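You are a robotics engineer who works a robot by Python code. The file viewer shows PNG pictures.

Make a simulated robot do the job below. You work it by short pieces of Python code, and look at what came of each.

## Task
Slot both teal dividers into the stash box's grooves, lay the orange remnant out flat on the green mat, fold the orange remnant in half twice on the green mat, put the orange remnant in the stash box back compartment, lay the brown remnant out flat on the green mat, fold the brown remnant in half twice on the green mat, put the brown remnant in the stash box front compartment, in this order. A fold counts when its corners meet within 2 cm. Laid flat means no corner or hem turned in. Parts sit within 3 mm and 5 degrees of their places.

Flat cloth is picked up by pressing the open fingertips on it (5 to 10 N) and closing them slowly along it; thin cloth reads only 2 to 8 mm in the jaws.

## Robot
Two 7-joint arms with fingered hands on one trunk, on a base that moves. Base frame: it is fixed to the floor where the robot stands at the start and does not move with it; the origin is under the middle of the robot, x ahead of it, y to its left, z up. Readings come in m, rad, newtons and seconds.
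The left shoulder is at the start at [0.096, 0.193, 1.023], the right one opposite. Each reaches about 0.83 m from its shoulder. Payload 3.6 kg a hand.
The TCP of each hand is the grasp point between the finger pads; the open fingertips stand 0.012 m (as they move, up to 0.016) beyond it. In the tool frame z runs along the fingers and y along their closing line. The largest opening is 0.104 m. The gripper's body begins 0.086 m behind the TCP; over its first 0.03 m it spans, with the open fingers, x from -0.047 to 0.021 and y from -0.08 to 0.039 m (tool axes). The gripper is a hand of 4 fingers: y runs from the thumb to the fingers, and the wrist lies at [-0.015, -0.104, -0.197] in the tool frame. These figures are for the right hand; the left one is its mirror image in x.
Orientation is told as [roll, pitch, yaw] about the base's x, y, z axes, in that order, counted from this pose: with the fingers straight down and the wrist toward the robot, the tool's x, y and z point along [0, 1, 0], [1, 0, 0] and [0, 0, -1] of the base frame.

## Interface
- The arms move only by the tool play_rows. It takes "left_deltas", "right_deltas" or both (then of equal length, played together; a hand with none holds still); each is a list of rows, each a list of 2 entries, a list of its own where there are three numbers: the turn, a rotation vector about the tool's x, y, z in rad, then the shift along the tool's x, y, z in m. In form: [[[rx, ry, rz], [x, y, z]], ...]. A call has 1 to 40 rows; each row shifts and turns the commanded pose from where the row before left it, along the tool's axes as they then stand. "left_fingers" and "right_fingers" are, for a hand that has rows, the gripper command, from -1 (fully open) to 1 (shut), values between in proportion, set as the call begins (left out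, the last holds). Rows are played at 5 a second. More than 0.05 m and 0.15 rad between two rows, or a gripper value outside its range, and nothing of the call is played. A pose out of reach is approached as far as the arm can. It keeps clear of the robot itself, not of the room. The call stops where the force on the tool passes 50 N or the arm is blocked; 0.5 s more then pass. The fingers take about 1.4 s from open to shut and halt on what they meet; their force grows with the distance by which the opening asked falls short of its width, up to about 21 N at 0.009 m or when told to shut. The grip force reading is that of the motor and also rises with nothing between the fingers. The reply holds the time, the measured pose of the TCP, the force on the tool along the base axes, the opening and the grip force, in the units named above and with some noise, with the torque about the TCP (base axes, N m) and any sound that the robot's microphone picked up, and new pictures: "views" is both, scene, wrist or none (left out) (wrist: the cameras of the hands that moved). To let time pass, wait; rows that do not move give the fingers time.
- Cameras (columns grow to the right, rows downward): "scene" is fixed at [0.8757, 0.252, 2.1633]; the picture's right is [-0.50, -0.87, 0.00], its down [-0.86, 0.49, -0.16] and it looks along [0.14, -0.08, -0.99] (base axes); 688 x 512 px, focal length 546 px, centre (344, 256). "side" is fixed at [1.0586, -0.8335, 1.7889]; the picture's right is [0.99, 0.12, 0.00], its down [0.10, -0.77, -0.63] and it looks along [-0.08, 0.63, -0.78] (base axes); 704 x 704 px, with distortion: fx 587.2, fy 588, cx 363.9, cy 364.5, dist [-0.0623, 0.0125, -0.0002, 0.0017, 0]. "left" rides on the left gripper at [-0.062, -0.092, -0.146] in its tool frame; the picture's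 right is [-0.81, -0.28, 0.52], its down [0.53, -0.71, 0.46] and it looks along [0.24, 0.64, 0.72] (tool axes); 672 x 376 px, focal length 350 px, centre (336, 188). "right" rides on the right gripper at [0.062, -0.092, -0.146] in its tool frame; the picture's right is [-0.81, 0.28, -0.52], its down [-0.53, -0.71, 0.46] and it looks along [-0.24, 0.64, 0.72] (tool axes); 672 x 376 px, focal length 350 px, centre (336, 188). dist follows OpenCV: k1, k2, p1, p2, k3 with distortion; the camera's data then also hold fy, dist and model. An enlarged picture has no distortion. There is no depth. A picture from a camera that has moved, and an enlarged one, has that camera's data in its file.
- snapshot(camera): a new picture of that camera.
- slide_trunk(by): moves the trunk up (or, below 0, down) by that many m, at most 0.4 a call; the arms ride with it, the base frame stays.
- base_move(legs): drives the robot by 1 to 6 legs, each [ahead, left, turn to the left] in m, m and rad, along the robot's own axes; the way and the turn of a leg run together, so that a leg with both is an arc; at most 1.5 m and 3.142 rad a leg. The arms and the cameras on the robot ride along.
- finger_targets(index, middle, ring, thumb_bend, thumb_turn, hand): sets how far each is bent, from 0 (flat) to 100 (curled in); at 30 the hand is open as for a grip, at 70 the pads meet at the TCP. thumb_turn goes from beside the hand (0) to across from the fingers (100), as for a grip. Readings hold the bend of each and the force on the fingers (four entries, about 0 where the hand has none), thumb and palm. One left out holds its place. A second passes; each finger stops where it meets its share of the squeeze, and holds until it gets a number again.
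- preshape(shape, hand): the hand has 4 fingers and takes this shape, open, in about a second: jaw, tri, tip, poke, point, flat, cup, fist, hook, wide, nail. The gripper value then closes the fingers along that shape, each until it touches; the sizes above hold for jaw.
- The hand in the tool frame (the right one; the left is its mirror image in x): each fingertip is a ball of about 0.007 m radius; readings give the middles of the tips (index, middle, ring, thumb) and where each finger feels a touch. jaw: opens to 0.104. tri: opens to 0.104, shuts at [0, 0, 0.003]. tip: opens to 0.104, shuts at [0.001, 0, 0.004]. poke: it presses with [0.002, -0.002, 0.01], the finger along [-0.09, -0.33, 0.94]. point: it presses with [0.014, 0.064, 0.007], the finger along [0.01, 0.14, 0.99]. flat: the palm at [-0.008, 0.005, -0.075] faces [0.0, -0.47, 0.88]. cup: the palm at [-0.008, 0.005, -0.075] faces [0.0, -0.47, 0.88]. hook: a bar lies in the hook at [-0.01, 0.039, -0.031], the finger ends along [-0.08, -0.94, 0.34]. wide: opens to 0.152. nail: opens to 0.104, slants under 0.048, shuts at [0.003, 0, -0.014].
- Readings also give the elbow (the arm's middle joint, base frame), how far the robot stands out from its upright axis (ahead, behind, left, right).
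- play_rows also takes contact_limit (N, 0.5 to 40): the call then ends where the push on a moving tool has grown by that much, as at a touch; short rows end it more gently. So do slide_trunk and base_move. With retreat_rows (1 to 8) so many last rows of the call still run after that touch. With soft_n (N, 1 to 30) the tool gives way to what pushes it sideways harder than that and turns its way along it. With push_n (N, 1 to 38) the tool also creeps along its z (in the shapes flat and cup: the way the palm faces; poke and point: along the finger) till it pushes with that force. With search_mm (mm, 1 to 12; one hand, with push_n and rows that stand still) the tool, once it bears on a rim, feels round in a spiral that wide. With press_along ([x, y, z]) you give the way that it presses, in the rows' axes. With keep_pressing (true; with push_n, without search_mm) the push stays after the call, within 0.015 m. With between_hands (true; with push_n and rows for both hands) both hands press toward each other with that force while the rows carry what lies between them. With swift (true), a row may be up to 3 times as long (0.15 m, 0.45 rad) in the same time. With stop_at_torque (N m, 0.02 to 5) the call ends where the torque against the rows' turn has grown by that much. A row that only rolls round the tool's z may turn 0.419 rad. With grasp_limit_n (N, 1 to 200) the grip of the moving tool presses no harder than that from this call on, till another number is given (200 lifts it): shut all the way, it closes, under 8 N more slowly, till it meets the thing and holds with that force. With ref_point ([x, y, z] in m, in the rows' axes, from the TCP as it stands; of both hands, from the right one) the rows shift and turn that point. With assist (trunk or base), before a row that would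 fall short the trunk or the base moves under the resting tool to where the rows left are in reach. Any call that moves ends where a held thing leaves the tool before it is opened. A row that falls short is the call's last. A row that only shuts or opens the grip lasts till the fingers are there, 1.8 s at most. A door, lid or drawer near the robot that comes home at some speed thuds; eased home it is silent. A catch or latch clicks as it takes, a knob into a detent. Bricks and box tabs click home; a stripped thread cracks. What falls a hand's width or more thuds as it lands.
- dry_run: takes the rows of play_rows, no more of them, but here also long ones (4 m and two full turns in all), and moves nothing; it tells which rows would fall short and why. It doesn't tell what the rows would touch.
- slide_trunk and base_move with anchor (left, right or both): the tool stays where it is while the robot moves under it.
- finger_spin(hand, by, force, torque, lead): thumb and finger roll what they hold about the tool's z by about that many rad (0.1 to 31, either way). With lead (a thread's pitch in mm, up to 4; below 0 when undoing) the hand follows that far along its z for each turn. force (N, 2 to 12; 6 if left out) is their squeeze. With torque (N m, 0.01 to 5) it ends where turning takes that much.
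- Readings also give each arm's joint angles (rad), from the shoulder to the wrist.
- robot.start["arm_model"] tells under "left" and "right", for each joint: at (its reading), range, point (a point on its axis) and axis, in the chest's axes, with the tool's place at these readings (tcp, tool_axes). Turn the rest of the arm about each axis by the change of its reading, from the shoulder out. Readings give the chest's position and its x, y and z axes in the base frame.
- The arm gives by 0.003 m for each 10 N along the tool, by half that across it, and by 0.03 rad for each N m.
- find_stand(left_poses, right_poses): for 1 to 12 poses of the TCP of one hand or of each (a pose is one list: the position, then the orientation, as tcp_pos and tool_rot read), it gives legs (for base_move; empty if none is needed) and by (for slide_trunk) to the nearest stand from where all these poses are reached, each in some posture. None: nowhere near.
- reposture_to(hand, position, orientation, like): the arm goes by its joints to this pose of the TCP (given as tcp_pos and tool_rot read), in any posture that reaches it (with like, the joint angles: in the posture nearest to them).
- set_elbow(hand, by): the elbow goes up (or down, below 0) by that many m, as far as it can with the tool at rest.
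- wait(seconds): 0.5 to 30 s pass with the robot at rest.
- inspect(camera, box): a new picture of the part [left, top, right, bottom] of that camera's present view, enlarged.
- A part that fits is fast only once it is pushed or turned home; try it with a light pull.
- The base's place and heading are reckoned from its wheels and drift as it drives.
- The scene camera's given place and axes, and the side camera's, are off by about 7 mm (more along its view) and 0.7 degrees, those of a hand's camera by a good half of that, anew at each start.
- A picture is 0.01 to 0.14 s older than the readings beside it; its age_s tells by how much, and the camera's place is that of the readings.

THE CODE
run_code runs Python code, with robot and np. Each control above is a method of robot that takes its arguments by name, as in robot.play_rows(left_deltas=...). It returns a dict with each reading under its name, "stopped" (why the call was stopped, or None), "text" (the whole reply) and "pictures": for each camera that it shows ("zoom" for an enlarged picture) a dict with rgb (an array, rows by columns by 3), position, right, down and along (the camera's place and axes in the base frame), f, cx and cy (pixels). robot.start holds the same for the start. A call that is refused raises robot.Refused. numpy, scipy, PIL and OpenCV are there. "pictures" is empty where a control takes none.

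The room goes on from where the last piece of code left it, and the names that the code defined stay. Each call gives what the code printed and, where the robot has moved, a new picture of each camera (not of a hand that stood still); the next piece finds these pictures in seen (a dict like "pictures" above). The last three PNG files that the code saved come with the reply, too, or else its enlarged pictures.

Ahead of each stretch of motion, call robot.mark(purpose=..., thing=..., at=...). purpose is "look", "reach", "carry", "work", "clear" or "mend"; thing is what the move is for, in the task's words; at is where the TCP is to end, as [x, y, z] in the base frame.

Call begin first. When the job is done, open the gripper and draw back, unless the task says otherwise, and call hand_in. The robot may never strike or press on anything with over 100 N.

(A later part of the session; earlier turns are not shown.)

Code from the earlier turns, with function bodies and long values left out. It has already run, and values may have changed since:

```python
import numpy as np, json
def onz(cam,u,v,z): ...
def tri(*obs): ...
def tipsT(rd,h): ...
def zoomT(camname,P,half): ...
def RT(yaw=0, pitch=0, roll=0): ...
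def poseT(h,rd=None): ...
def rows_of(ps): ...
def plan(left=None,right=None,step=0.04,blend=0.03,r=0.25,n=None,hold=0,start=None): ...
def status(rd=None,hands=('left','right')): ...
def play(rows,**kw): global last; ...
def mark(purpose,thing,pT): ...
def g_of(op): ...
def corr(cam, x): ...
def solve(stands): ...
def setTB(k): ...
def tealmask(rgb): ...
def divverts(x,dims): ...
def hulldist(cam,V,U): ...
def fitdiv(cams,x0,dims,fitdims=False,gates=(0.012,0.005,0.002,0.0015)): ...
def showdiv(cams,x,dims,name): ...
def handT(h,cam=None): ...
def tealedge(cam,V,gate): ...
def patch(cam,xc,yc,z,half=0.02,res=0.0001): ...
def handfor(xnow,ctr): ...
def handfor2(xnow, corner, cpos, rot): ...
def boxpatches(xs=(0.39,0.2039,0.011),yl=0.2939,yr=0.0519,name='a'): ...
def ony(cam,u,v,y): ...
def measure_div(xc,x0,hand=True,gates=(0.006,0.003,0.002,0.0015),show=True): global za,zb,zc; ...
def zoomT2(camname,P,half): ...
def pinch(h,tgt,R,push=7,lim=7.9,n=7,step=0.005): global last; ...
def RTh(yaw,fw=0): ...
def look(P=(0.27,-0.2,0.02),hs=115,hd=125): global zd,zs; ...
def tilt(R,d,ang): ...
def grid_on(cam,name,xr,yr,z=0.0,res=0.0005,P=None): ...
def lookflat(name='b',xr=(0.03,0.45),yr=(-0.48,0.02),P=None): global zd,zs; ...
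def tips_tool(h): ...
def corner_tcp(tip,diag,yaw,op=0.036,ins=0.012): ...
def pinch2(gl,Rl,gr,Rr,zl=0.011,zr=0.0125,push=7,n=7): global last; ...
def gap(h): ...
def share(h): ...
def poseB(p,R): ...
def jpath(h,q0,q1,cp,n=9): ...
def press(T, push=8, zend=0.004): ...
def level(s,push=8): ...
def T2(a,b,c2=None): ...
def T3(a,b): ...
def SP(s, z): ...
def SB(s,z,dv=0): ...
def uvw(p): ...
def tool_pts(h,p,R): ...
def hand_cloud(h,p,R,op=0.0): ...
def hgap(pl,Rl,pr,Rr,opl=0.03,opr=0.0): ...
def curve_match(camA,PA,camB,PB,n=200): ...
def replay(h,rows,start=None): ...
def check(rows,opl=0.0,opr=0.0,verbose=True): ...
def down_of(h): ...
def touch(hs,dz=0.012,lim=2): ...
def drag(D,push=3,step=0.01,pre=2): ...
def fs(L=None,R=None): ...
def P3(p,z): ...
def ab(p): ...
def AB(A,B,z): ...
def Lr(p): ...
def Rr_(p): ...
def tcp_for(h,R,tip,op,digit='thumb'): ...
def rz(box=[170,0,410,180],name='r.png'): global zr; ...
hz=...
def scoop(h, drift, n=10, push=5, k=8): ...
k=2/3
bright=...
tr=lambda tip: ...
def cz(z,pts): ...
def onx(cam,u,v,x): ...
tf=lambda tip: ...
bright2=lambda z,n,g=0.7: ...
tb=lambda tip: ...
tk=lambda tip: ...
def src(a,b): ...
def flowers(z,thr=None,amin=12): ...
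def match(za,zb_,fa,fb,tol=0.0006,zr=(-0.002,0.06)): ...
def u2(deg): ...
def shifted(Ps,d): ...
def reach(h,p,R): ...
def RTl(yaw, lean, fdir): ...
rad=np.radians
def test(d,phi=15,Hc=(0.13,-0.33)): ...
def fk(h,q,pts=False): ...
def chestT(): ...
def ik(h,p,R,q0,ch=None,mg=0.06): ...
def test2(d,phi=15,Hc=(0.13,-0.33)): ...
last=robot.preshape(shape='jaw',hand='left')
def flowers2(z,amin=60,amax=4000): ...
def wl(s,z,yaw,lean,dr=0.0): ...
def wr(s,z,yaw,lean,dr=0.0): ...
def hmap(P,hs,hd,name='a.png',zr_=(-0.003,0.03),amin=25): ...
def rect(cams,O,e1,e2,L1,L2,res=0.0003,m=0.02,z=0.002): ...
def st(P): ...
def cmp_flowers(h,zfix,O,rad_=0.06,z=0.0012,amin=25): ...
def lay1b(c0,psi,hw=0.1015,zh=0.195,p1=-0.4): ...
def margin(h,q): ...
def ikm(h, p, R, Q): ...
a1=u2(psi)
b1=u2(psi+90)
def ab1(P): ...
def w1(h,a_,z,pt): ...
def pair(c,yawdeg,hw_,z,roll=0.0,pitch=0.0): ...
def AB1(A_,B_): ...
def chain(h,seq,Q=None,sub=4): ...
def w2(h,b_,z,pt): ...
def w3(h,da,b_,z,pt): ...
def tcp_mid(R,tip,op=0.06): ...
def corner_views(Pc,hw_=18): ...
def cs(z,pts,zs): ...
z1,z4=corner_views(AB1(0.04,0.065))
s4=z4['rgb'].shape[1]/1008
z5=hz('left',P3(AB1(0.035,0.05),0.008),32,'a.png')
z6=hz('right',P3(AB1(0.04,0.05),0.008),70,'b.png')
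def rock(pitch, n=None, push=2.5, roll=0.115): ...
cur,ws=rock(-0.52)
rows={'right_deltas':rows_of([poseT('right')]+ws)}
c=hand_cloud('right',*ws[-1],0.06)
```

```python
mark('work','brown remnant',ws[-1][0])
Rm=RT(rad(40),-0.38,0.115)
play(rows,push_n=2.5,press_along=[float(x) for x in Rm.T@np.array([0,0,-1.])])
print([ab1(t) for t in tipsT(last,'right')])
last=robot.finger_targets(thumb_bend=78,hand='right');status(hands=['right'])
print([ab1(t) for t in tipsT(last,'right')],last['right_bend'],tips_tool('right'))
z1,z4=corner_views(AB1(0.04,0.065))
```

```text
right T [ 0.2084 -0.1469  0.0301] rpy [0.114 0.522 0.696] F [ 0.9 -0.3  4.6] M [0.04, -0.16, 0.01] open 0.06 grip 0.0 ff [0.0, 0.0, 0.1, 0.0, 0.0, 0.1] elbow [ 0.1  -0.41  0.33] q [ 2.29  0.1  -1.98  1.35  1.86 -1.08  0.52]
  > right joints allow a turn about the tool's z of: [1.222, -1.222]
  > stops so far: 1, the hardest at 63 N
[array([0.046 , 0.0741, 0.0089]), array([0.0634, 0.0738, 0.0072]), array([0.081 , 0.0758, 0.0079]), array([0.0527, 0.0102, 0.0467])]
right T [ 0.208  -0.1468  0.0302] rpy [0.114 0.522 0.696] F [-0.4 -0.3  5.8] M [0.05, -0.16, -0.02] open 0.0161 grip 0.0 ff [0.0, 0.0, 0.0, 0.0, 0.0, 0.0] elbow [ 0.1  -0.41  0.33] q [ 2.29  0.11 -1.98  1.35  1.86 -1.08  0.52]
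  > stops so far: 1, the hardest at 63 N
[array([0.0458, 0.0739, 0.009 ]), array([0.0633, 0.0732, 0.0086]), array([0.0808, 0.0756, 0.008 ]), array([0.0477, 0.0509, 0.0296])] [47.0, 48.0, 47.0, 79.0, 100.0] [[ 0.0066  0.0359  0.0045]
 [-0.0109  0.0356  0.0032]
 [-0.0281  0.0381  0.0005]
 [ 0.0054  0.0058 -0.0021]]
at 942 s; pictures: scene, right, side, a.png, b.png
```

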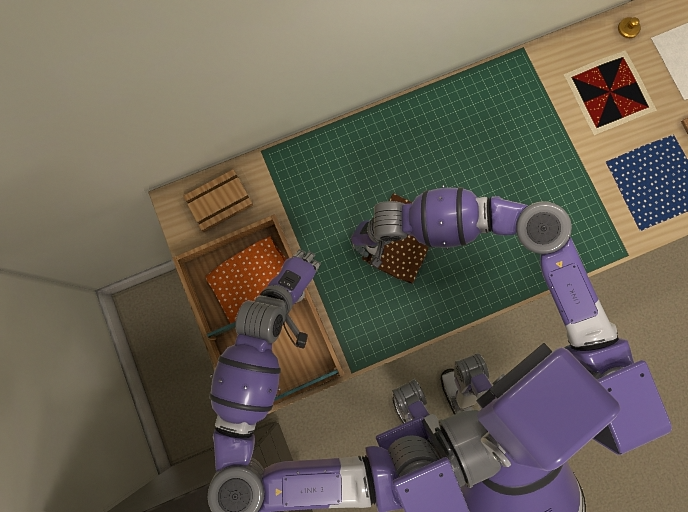

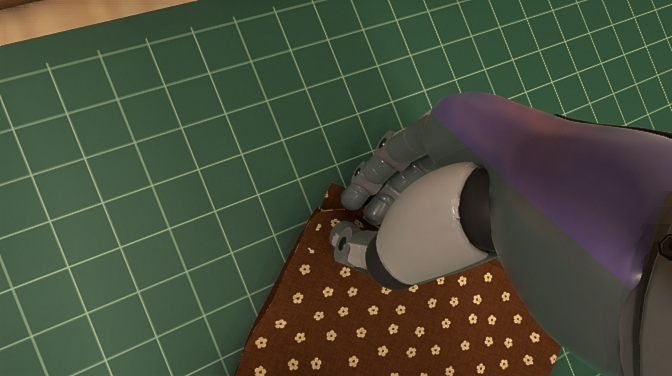

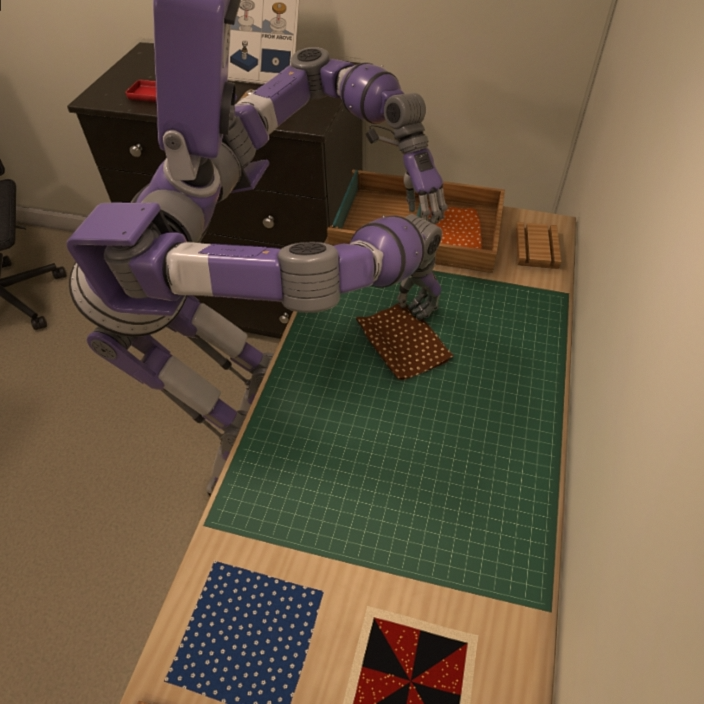

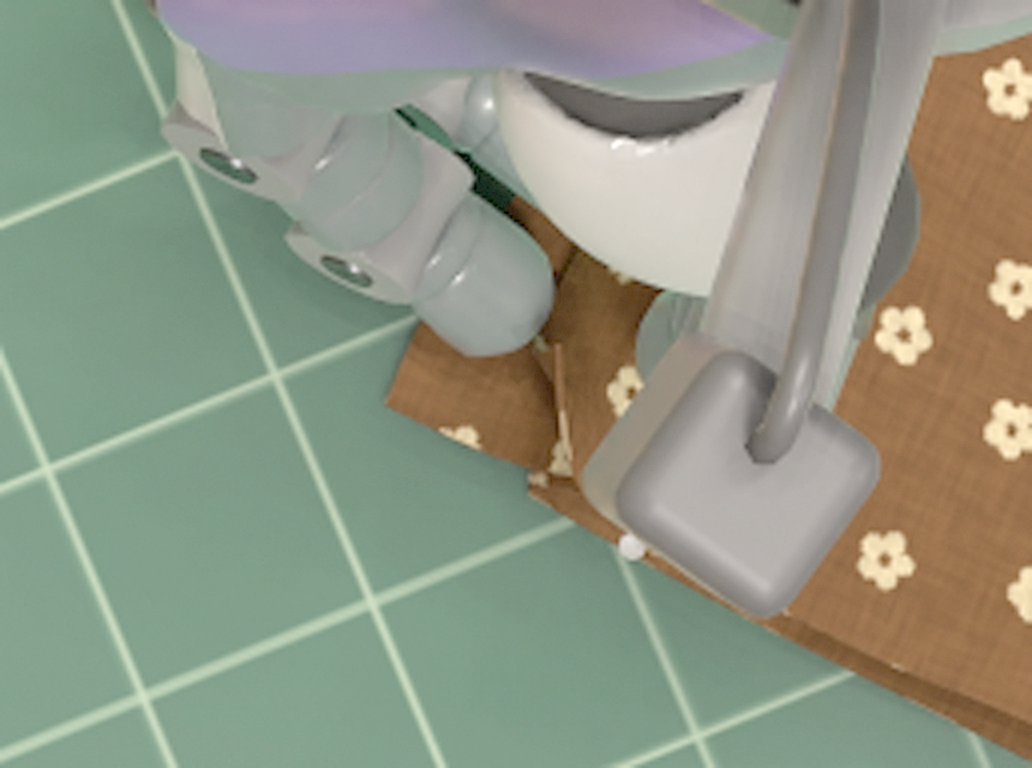

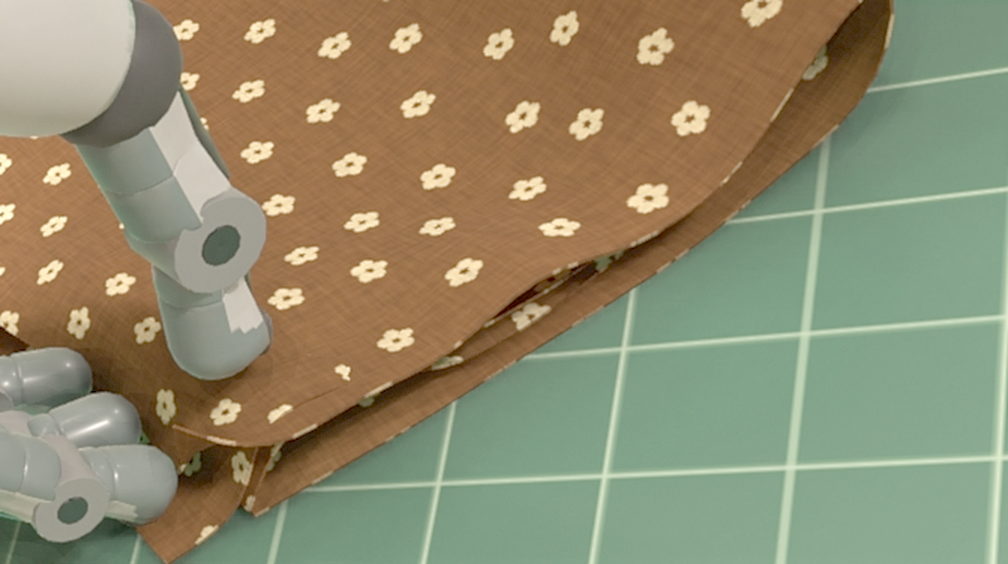

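```python
cur,ws=rock(-0.02,n=8)
rows={'right_deltas':rows_of([poseT('right')]+ws)}
t=tips_tool('right');print([ab1(ws[-1][0]+ws[-1][1]@x) for x in t])
Rm=RT(rad(40),-0.27,0.115)
if check(rows,0.05,0.06):
    play(rows,push_n=2.5,press_along=[float(x) for x in Rm.T@np.array([0,0,-1.])])
    print([ab1(t) for t in tipsT(last,'right')],share('right'))
    z1,z4=corner_views(AB1(0.04,0.065))
```

```text
[array([0.0458, 0.07  , 0.0093]), array([0.0633, 0.0697, 0.0086]), array([0.0808, 0.0721, 0.0092]), array([0.0477, 0.04  , 0.0163])]
rows 8 min gap 0.095 at 0 dist [0.218 0.231] | every row is in reach
right T [ 0.1994 -0.1534  0.0141] rpy [0.111 0.023 0.697] F [0.1 0.9 2.2] M [0.02, -0.12, 0.01] open 0.0171 grip 0.0 ff [0.0, 0.0, 0.1, 0.0, 0.0, 0.0] elbow [ 0.09 -0.5   0.34] q [ 2.3   0.39 -2.06  1.89  1.02 -0.67  1.18]
  > right joints allow a turn about the tool's z of: [2.618, -0.175]
  > stops so far: 1, the hardest at 63 N
[array([0.046 , 0.072 , 0.0106]), array([0.0629, 0.0745, 0.0076]), array([0.0802, 0.0716, 0.0097]), array([0.0467, 0.0412, 0.0178])] (0.0508, 2.2)
at 944 s; pictures: scene, right, side, a.png, b.png
```

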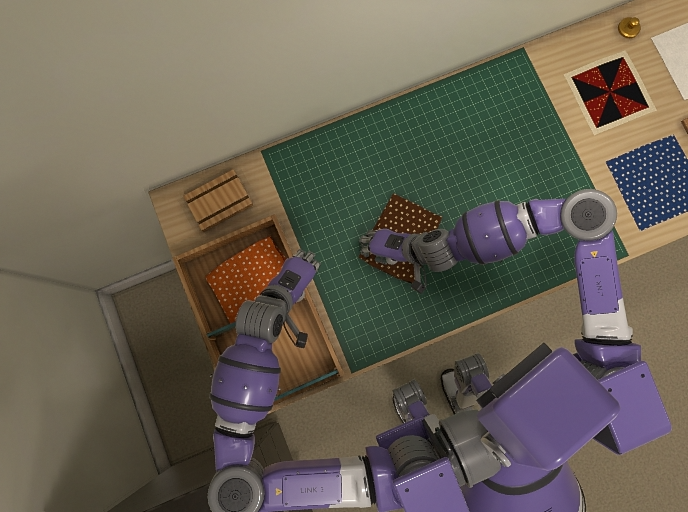

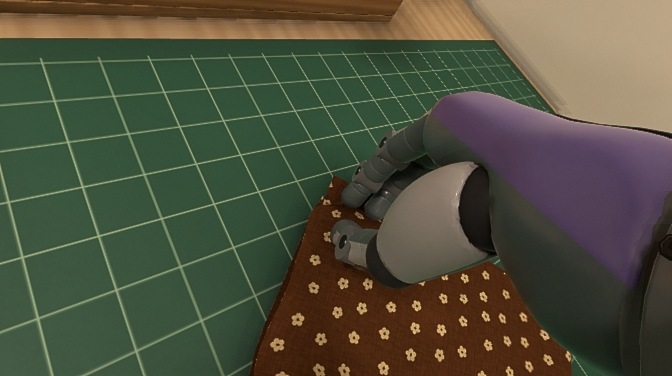

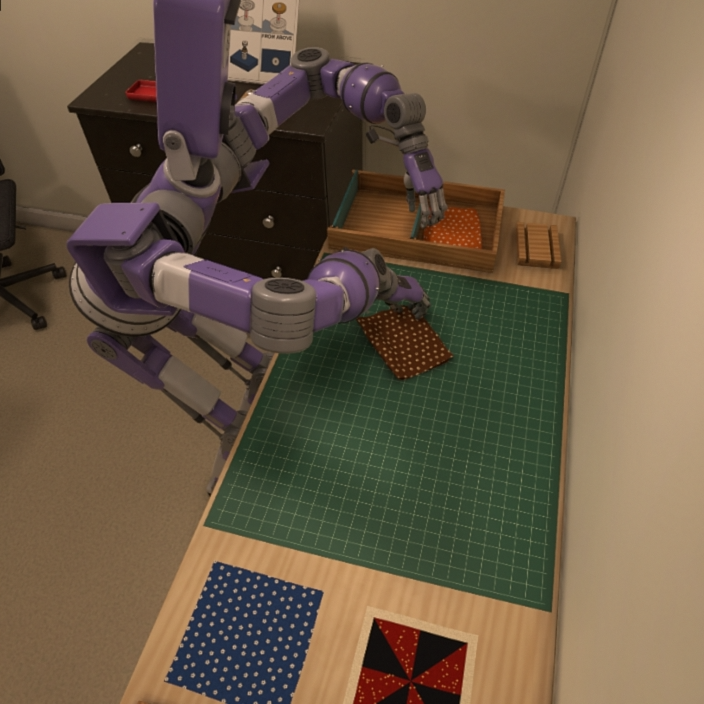

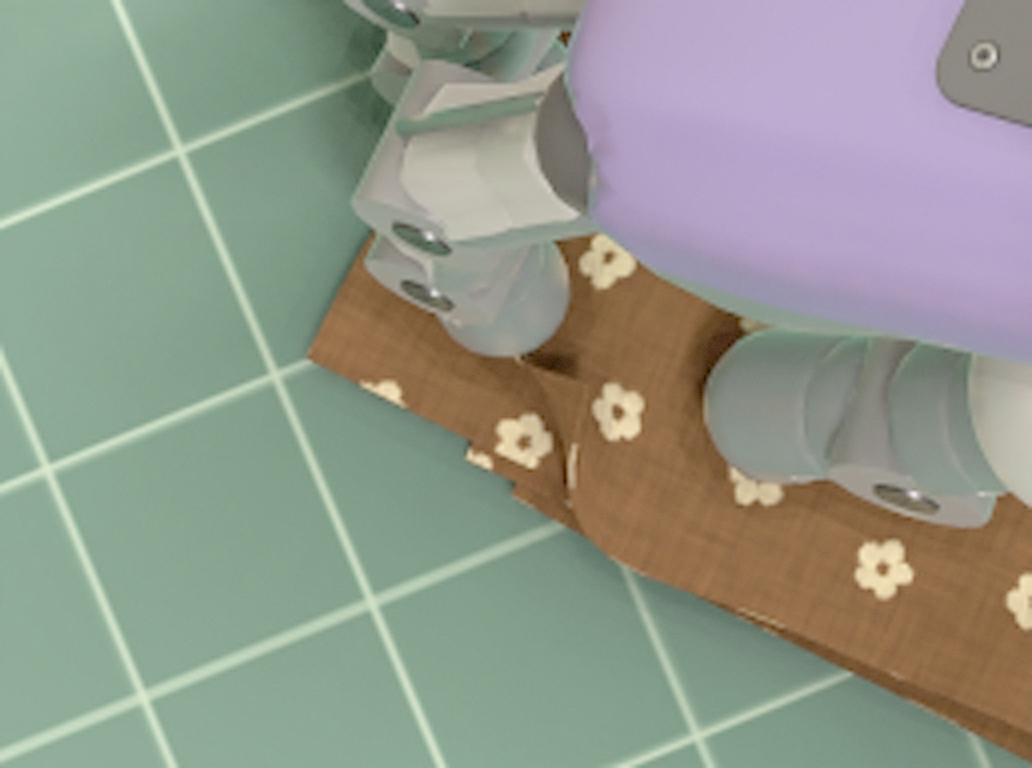

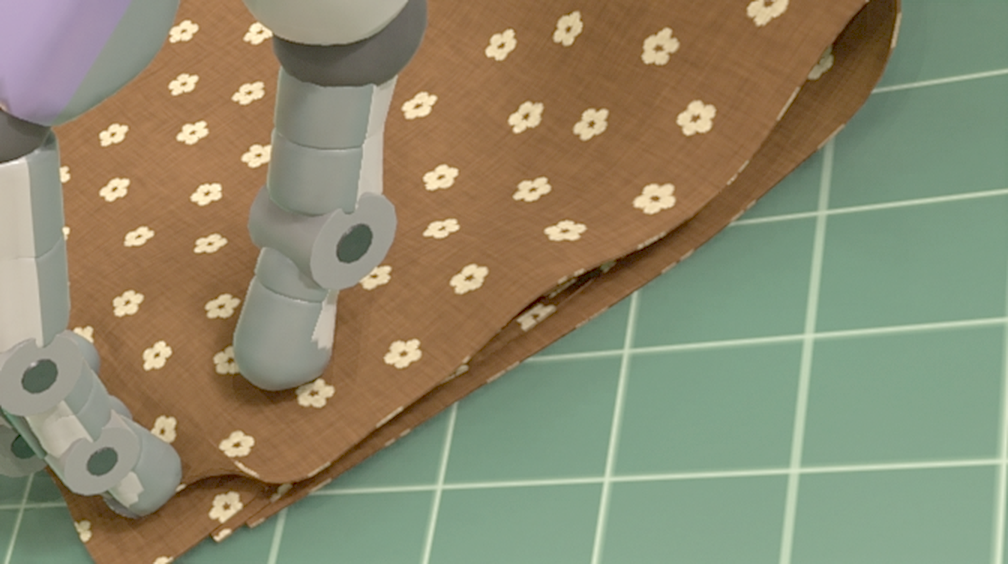

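```python
o_=cs(z1,{'W':(307,357),'Rc':(465,458),'N':(512,497)},(0.002,0.002,0.001))
z5=hz('left',P3(AB1(0.04,0.06),0.008),32,'a.png');bright(z5,'a.png',0.5)
z6=hz('right',P3(AB1(0.04,0.06),0.008),50,'b.png');bright(z6,'b.png',0.5)
z9=zoomT('scene',P3(AB1(0.04,0.065),0.004),12);bright2(z9,'c.png',0.5)
```

```text
W [0.0341 0.0874 0.002 ]
Rc [0.0322 0.0683 0.002 ]
N [0.031  0.0622 0.001 ]
{'Rc-W': 0.0192, 'N-W': 0.0254, 'N-Rc': 0.0063}
at 944 s; pictures: a.png, b.png, c.png
```

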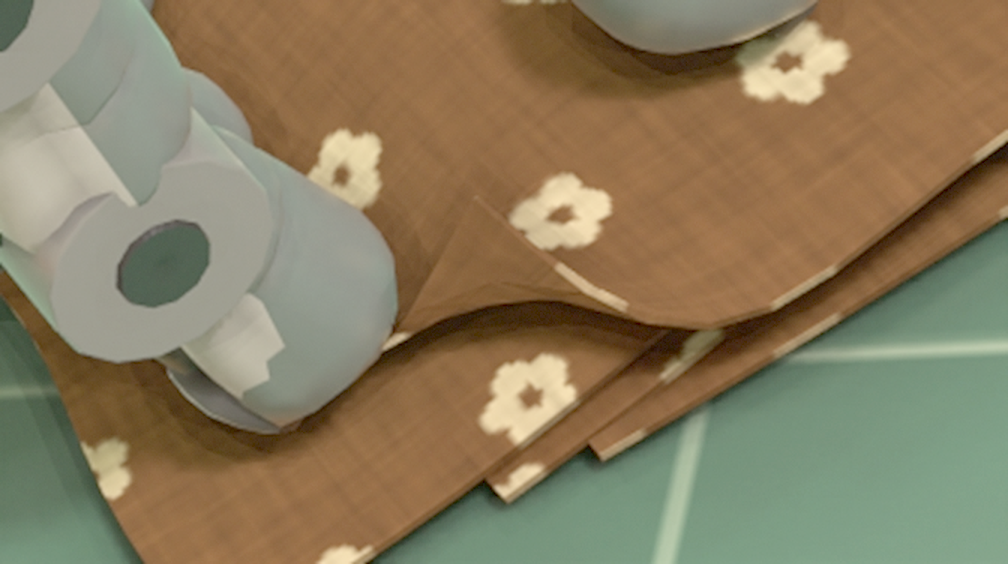

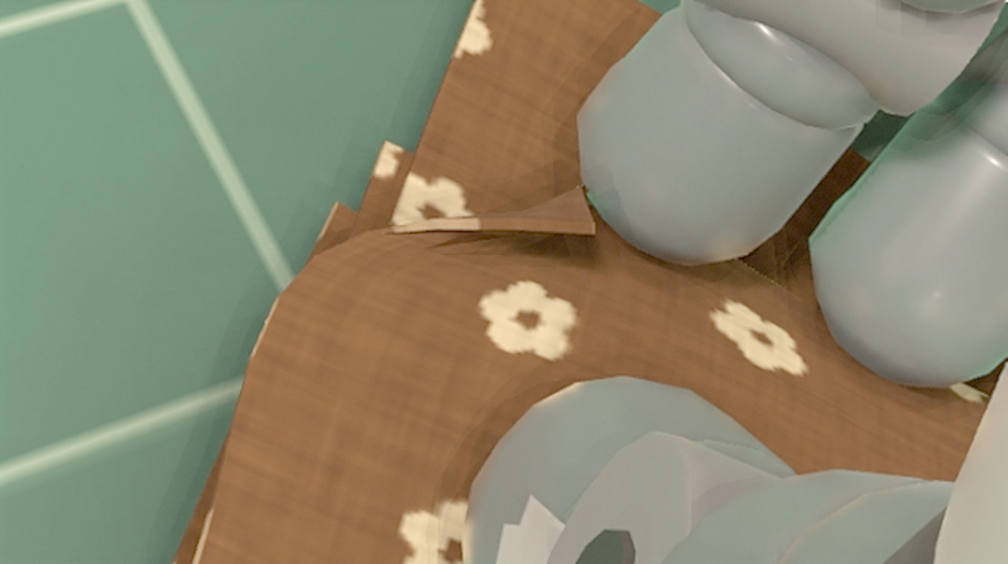

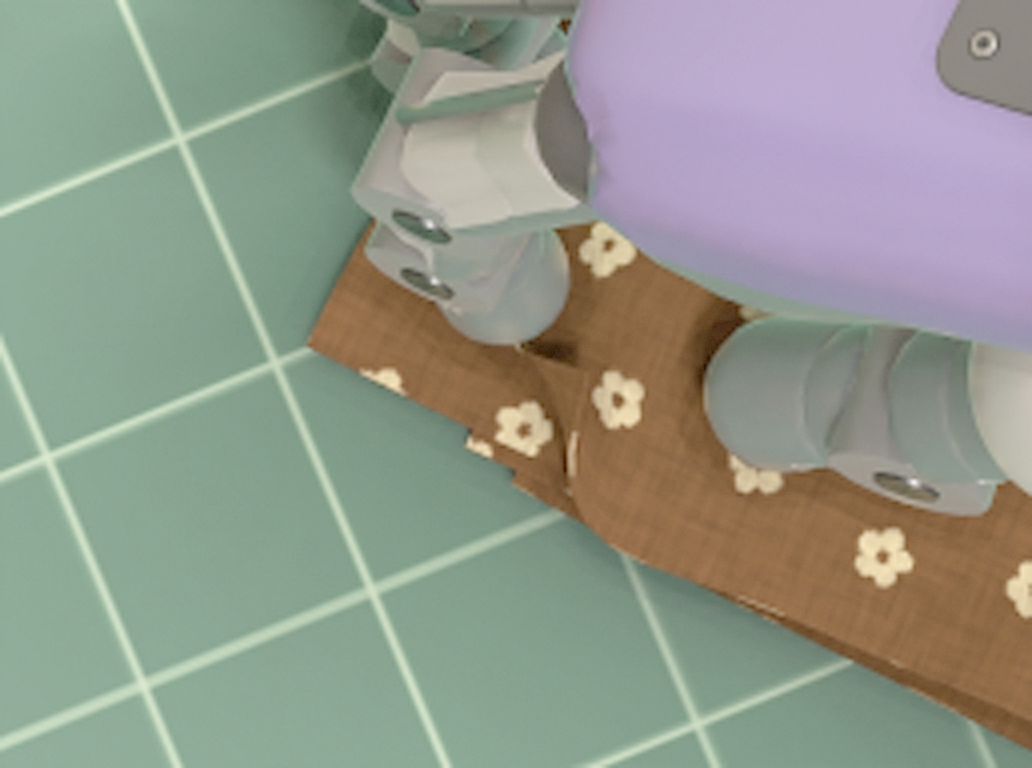

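```python
tt=tips_tool('right')[3].copy();print(tt)
def thumb_at(A_,B_,z,pitch,yaw=40,roll=0.115):
    R=RT(rad(yaw),pitch,roll);return (P3(AB1(A_,B_),z)-R@tt,R)
ws=[thumb_at(0.051,0.045,0.0175,0.27),thumb_at(0.049,0.053,0.015,0.28),thumb_at(0.03,0.073,0.0135,0.28)]
for w in ws: print([ab1(w[0]+w[1]@x)[2] for x in tips_tool('right')])
rows=plan(right=ws,step=0.008,blend=0.004,r=0.15)
if check(rows,0.05,0.04):
    mark('work','brown remnant',ws[-1][0])
    play(rows,contact_limit=2.5)
    print([ab1(t) for t in tipsT(last,'right')])
    z1=zoomT('scene',P3(AB1(0.04,0.065),0.004),18);bright2(z1,'c.png',0.5)
    z5=hz('left',P3(AB1(0.04,0.05),0.008),50,'a.png');bright(z5,'a.png',0.5)
    z6=hz('right',P3(AB1(0.04,0.06),0.008),60,'b.png');bright(z6,'b.png',0.5)
```

```text
[ 0.006   0.0074 -0.0032]
[np.float64(0.0195), np.float64(0.0173), np.float64(0.0183), np.float64(0.0175)]
[np.float64(0.0173), np.float64(0.0151), np.float64(0.0162), np.float64(0.015)]
[np.float64(0.0158), np.float64(0.0136), np.float64(0.0147), np.float64(0.0135)]
rows 19 min gap 0.109 at 18 dist [0.207 0.232] | every row is in reach
right T [ 0.215  -0.1208  0.0067] rpy [ 0.119 -0.273  0.696] F [-0.   0.2 -0.3] M [0.01, 0.01, -0.01] open 0.0171 grip 0.0 ff [0.0, 0.0, 0.0, 0.0, 0.0, 0.0] elbow [ 0.08 -0.52  0.26] q [ 2.02  0.45 -1.89  1.93  0.41 -0.71  1.42]
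  > right joints allow a turn about the tool's z of: [2.443, -2.967]
  > stops so far: 1, the hardest at 63 N
[array([0.0311, 0.1042, 0.0146]), array([0.0479, 0.1075, 0.0123]), array([0.0653, 0.1042, 0.0133]), array([0.0318, 0.0727, 0.0125])]
at 949 s; pictures: scene, right, side, c.png, a.png, b.png
```

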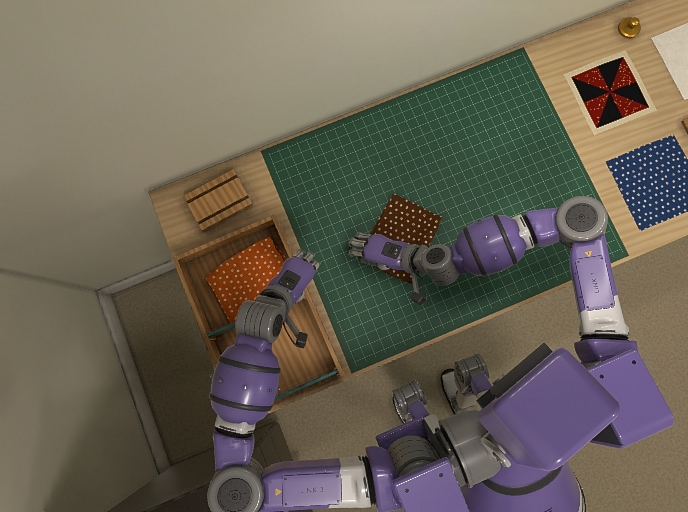

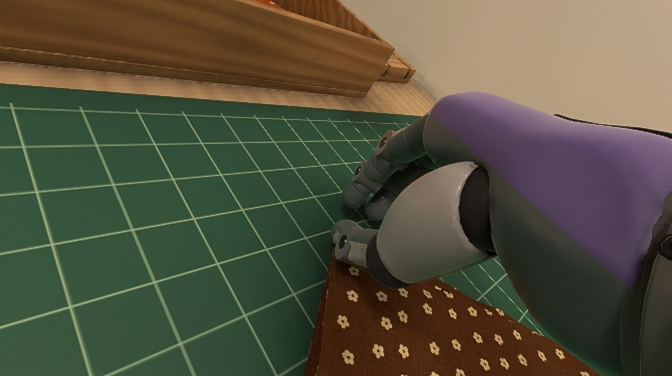

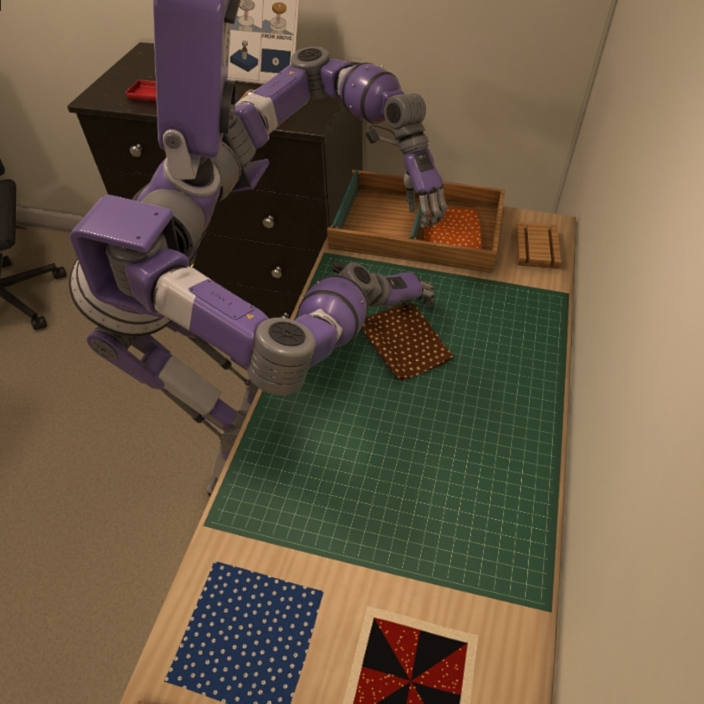

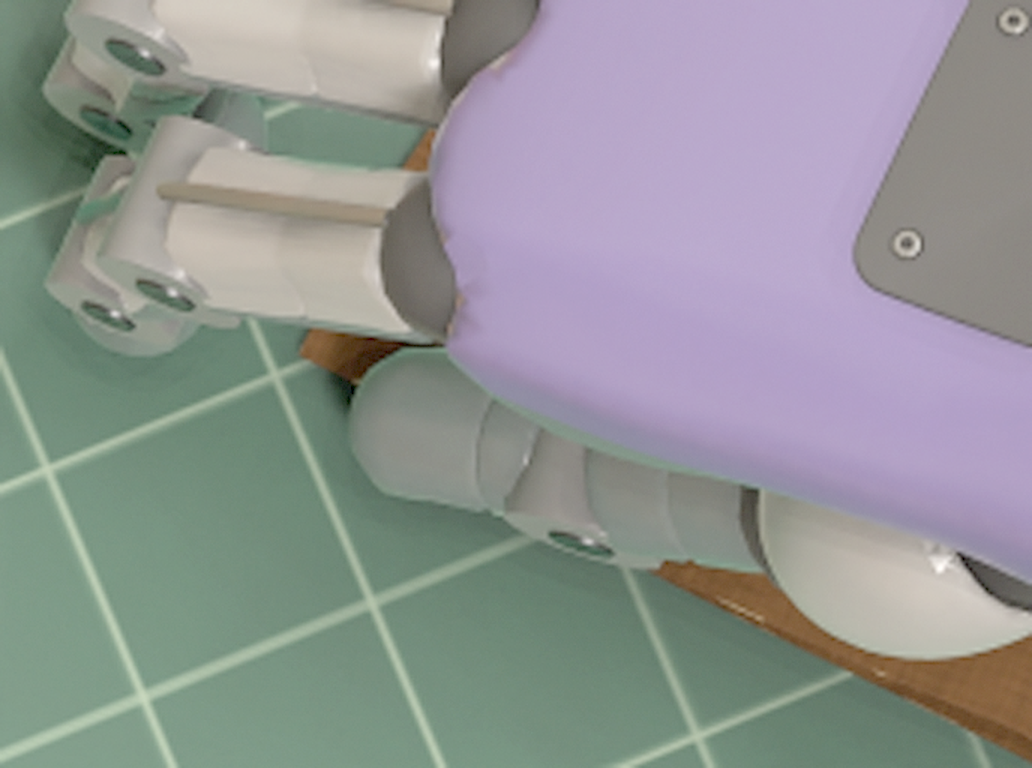

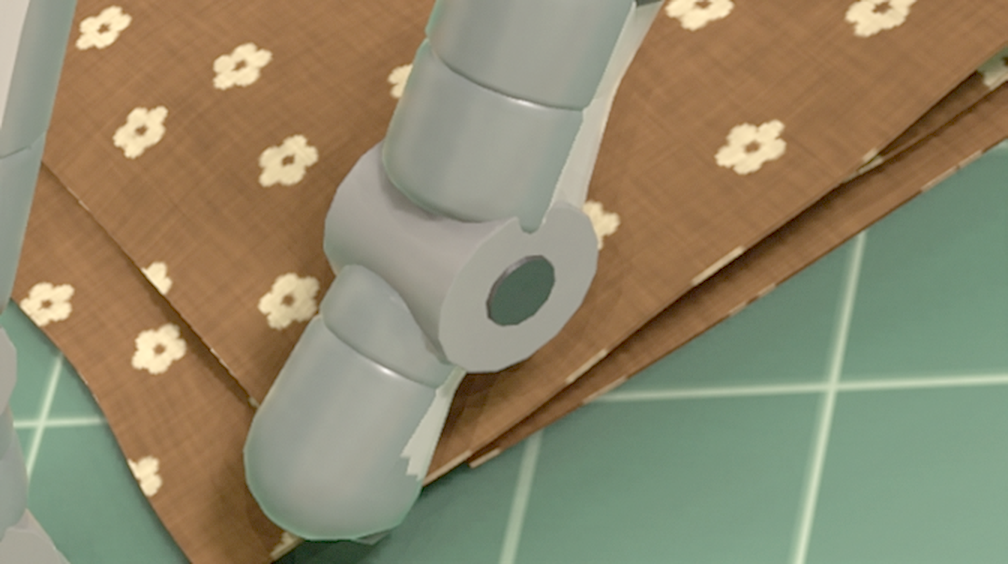

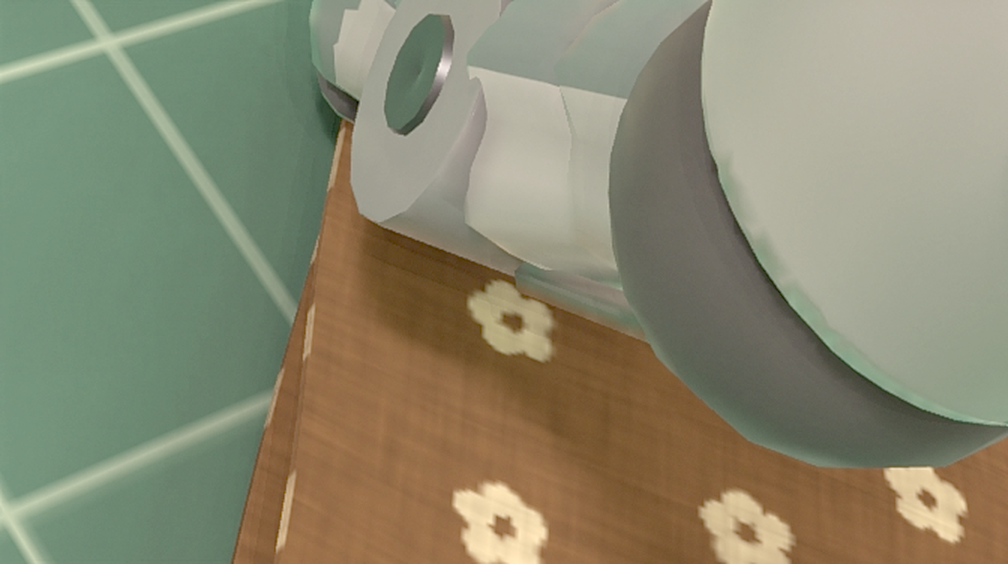

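```python
touch(['right'],dz=0.006,lim=2)
print([ab1(t) for t in tipsT(last,'right')])
last=robot.wait(seconds=2)
tm=tips_tool('right')[1].copy()
def mid_at(A_,B_,z,pitch,yaw=40,roll=0.115):
    R=RT(rad(yaw),pitch,roll);return (P3(AB1(A_,B_),z)-R@tm,R)
p,R=poseT('right')
ws=[(p+[0,0,0.018],R),mid_at(0.064,0.086,0.024,0.05)]
rows=plan(right=ws,step=0.012,blend=0.008)
if check(rows,0.05,0.04):
    mark('reach','brown remnant',ws[-1][0])
    play(rows)
    print([ab1(t) for t in tipsT(last,'right')])
    z1=zoomT('scene',P3(AB1(0.04,0.065),0.004),18);bright2(z1,'c.png',0.5)
    z5=hz('left',P3(AB1(0.04,0.05),0.008),50,'a.png');bright(z5,'a.png',0.5)
    z6=hz('right',P3(AB1(0.04,0.06),0.008),60,'b.png');bright(z6,'b.png',0.5)
```

```text
STOPPED: stopped in row 2 (right hand): the force on the tool changed by as much as was asked; the commanded pose now lies on the row's line, as far along as the tool got
right T [ 0.2161 -0.1188  0.0036] rpy [ 0.119 -0.273  0.696] F [0.2 0.1 0.8] M [0.0, -0.03, 0.0] open 0.0163 grip 0.1 ff [0.1, 0.1, 0.1, 0.0, 0.0, 0.0] elbow [ 0.08 -0.52  0.26] q [ 2.    0.45 -1.89  1.92  0.4  -0.71  1.42]
  > right joints allow a turn about the tool's z of: [2.443, -2.967]
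  > stops so far: 1, the hardest at 63 N
  > stopped in row 2 (right hand): the force on the tool changed by as much as was asked; the commanded pose now lies on the row's line, as far along as the tool got
[array([0.0302, 0.1063, 0.0115]), array([0.0471, 0.1096, 0.0092]), array([0.0645, 0.1063, 0.0102]), array([0.0309, 0.0748, 0.0094])]
rows 10 min gap 0.103 at 2 dist [0.2   0.218] | every row is in reach
right T [ 0.207  -0.1474  0.0253] rpy [ 0.118 -0.057  0.704] F [-0.3 -0.1  0.5] M [-0.01, -0.02, -0.02] open 0.0171 grip 0.1 ff [0.1, 0.0, 0.0, 0.1, 0.0, 0.1] elbow [ 0.09 -0.51  0.32] q [ 2.25  0.43 -2.    1.91  0.91 -0.68  1.21]
  > right joints allow a turn about the tool's z of: [2.443, -0.349]
  > stops so far: 1, the hardest at 63 N
[array([0.046 , 0.0818, 0.0249]), array([0.0628, 0.0847, 0.0219]), array([0.0802, 0.0817, 0.0236]), array([0.0469, 0.0505, 0.0296])]
at 954 s; pictures: scene, right, side, c.png, a.png, b.png
```

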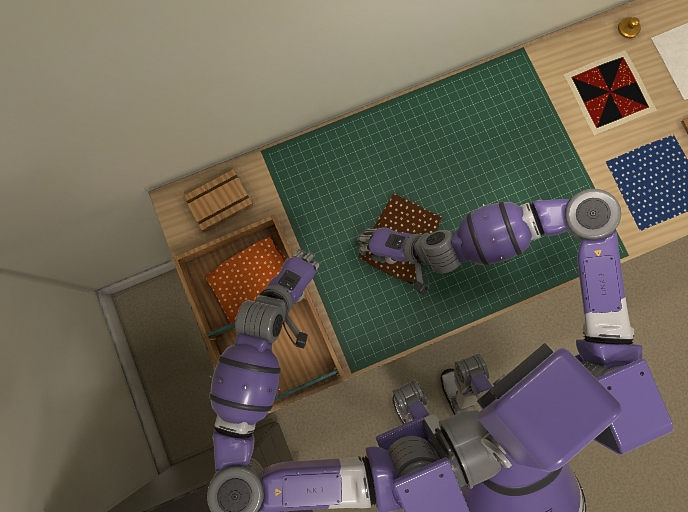

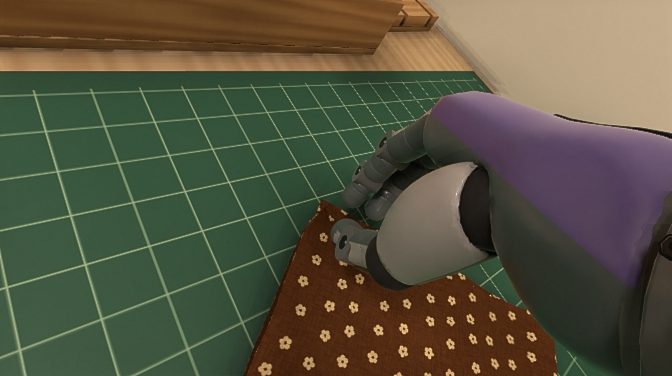

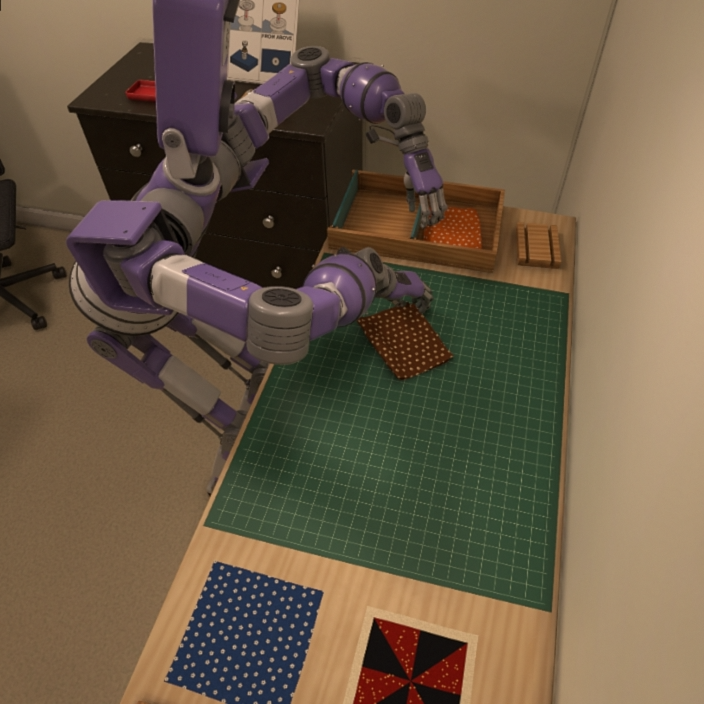

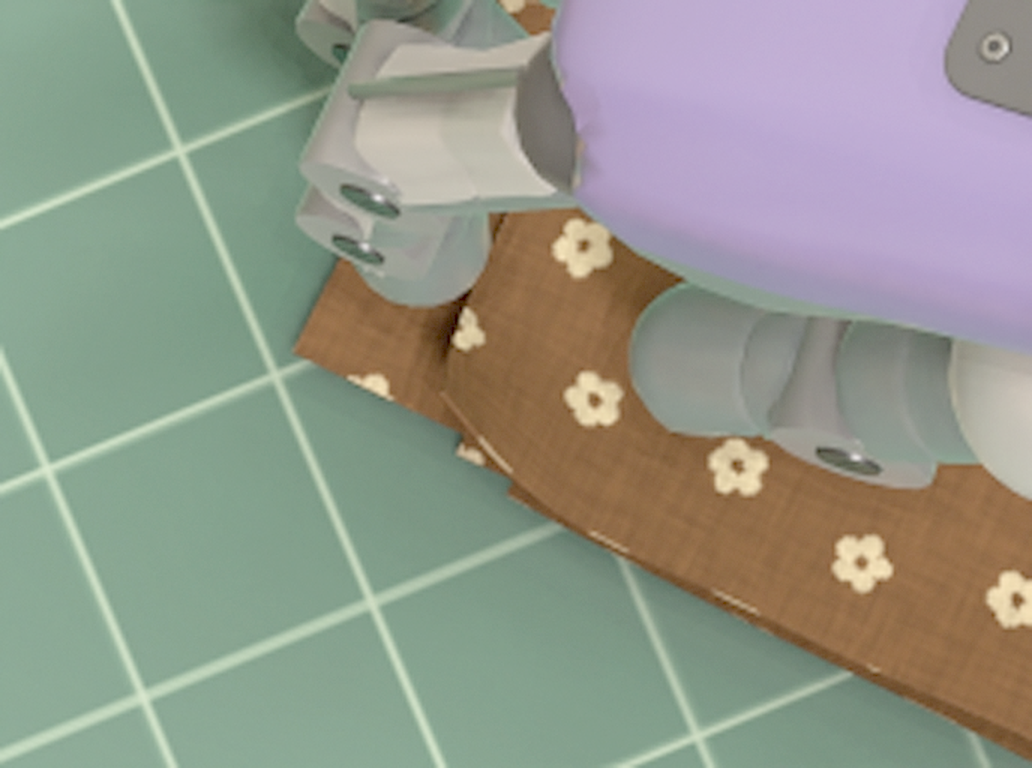

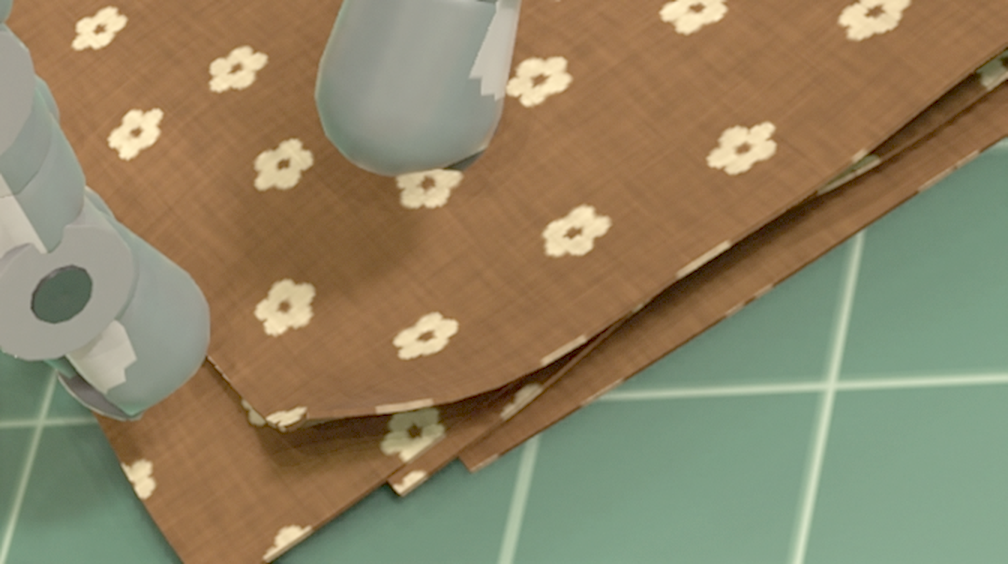

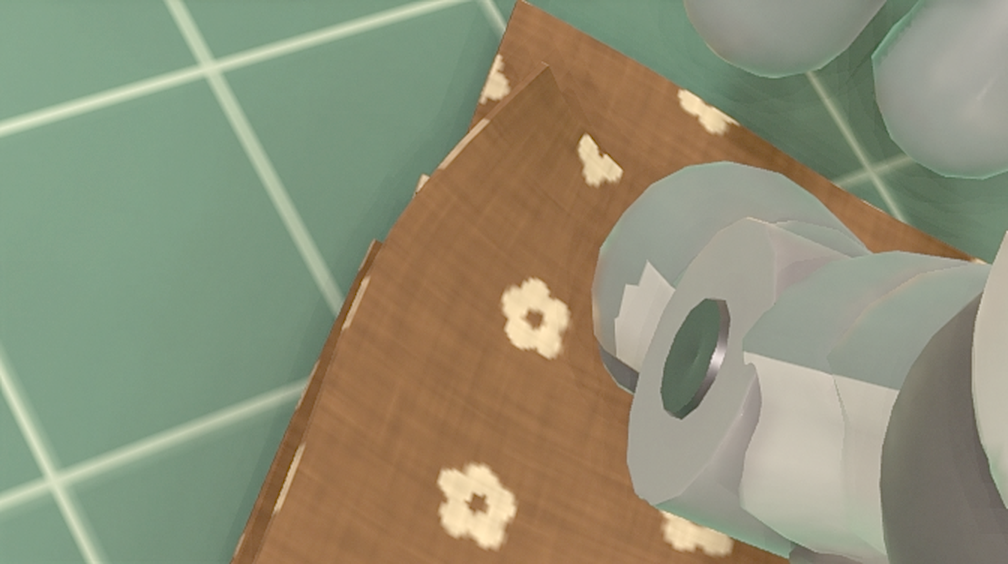

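```python
def meas(D):
    out={}
    for nm,obs in D.items():
        r_=tri(*[(c,u*(1/1.5 if c['rgb'].shape[1]!=672 else k),v*(1/1.5 if c['rgb'].shape[1]!=672 else k)) for c,u,v in obs]);out[nm]=r_[0];print(nm,ab1(r_[0]),r_[1])
    ks=list(out);print({ks[i]+'-'+ks[j]:round(float(np.linalg.norm(out[ks[i]]-out[ks[j]])),4) for i in range(len(ks)) for j in range(i)})
    return out
o_=meas({'W':[(z1,294,353),(z6,519,0)],'Rc':[(z1,456,451),(z5,399,495),(z6,423,174)],'N':[(z1,508,493),(z5,472,470),(z6,374,239)],'D':[(z1,442,393),(z5,283,430),(z6,547,63)]})
for uv in[(738,124),(990,263)]: print('W hem',ab1(onz(z6,uv[0]*k,uv[1]*k,0.002)))
print('D hem',ab1(onz(z5,208*k,357*k,0.005)),ab1(onz(z1,505/1.5,213/1.5,0.005)))
```

```text
W [0.0337 0.0887 0.0026] [0.0, 0.0]
Rc [0.032  0.0691 0.0021] [0.0006, 0.0009, 0.0004]
N [0.0306 0.0625 0.0011] [0.0006, 0.0009, 0.0004]
D [0.0351 0.0737 0.0148] [0.0008, 0.0007, 0.0002]
{'Rc-W': 0.0197, 'N-W': 0.0265, 'N-Rc': 0.0068, 'D-W': 0.0193, 'D-Rc': 0.0139, 'D-N': 0.0183}
W hem [0.054  0.0889 0.002 ]
W hem [0.0779 0.0888 0.002 ]
D hem [0.0565 0.075  0.005 ] [0.0562 0.0761 0.005 ]
at 954 s; pictures: none, as the robot has not moved
```

```python
tm=tips_tool('right')[1].copy()
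w=mid_at(0.063,0.0877,0.0125,0.09)
mark('work','brown remnant',mid_at(0.061,0.076,0.0088,0.09)[0])
play(plan(right=[w],n=3))
print([ab1(t) for t in tipsT(last,'right')])
touch(['right'],dz=0.008,lim=2)
print([ab1(t) for t in tipsT(last,'right')])
drag({'right':-0.001*a1-0.008*b1},push=2.5,step=0.003,pre=1)
print([ab1(t) for t in tipsT(last,'right')])
z1,z4=corner_views(AB1(0.04,0.065))
z6=hz('right',P3(AB1(0.04,0.06),0.008),60,'c.png');bright(z6,'c.png',0.5)
```

```text
right T [ 0.2093 -0.1459  0.0163] rpy [ 0.114 -0.085  0.699] F [ 0.5 -0.  -0.3] M [0.02, -0.02, 0.0] open 0.0171 grip 0.1 ff [0.1, 0.0, 0.0, 0.0, 0.0, 0.1] elbow [ 0.09 -0.51  0.31] q [ 2.2   0.43 -1.99  1.91  0.81 -0.68  1.25]
  > right joints allow a turn about the tool's z of: [2.443, -0.349]
  > stops so far: 1, the hardest at 63 N
[array([0.0466, 0.0845, 0.0169]), array([0.0635, 0.0874, 0.0141]), array([0.0808, 0.0843, 0.0158]), array([0.0473, 0.0531, 0.0207])]
STOPPED: stopped in row 2 (right hand): the force on the tool changed by as much as was asked; the commanded pose now lies on the row's line, as far along as the tool got
right T [ 0.2099 -0.1442  0.0085] rpy [ 0.113 -0.084  0.7  ] F [-0.3  0.2  1. ] M [0.05, -0.08, -0.02] open 0.0171 grip 0.0 ff [0.0, 0.0, 0.1, 0.0, 0.0, 0.1] elbow [ 0.09 -0.51  0.31] q [ 2.18  0.43 -1.99  1.9   0.79 -0.68  1.25]
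  > right joints allow a turn about the tool's z of: [2.443, -0.349]
  > stops so far: 1, the hardest at 63 N
  > stopped in row 2 (right hand): the force on the tool changed by as much as was asked; the commanded pose now lies on the row's line, as far along as the tool got
[array([0.0456, 0.0861, 0.0092]), array([0.0625, 0.0889, 0.0064]), array([0.0799, 0.0859, 0.0081]), array([0.0464, 0.0547, 0.013 ])]
right T [ 0.2026 -0.1509  0.0096] rpy [ 0.113 -0.086  0.7  ] F [0.4 1.3 3. ] M [0.09, -0.11, 0.03] open 0.0171 grip 0.0 ff [0.0, 0.1, 0.0, 0.0, 0.0, 0.1] elbow [ 0.08 -0.52  0.31] q [ 2.17  0.45 -1.98  1.94  0.77 -0.7   1.27]
  > right joints allow a turn about the tool's z of: [2.443, -0.349]
  > stops so far: 1, the hardest at 63 N
[array([0.0461, 0.0761, 0.0103]), array([0.0631, 0.0792, 0.0072]), array([0.0803, 0.076 , 0.0093]), array([0.0468, 0.0448, 0.0141])]
at 958 s; pictures: scene, right, side, a.png, b.png, c.png
```

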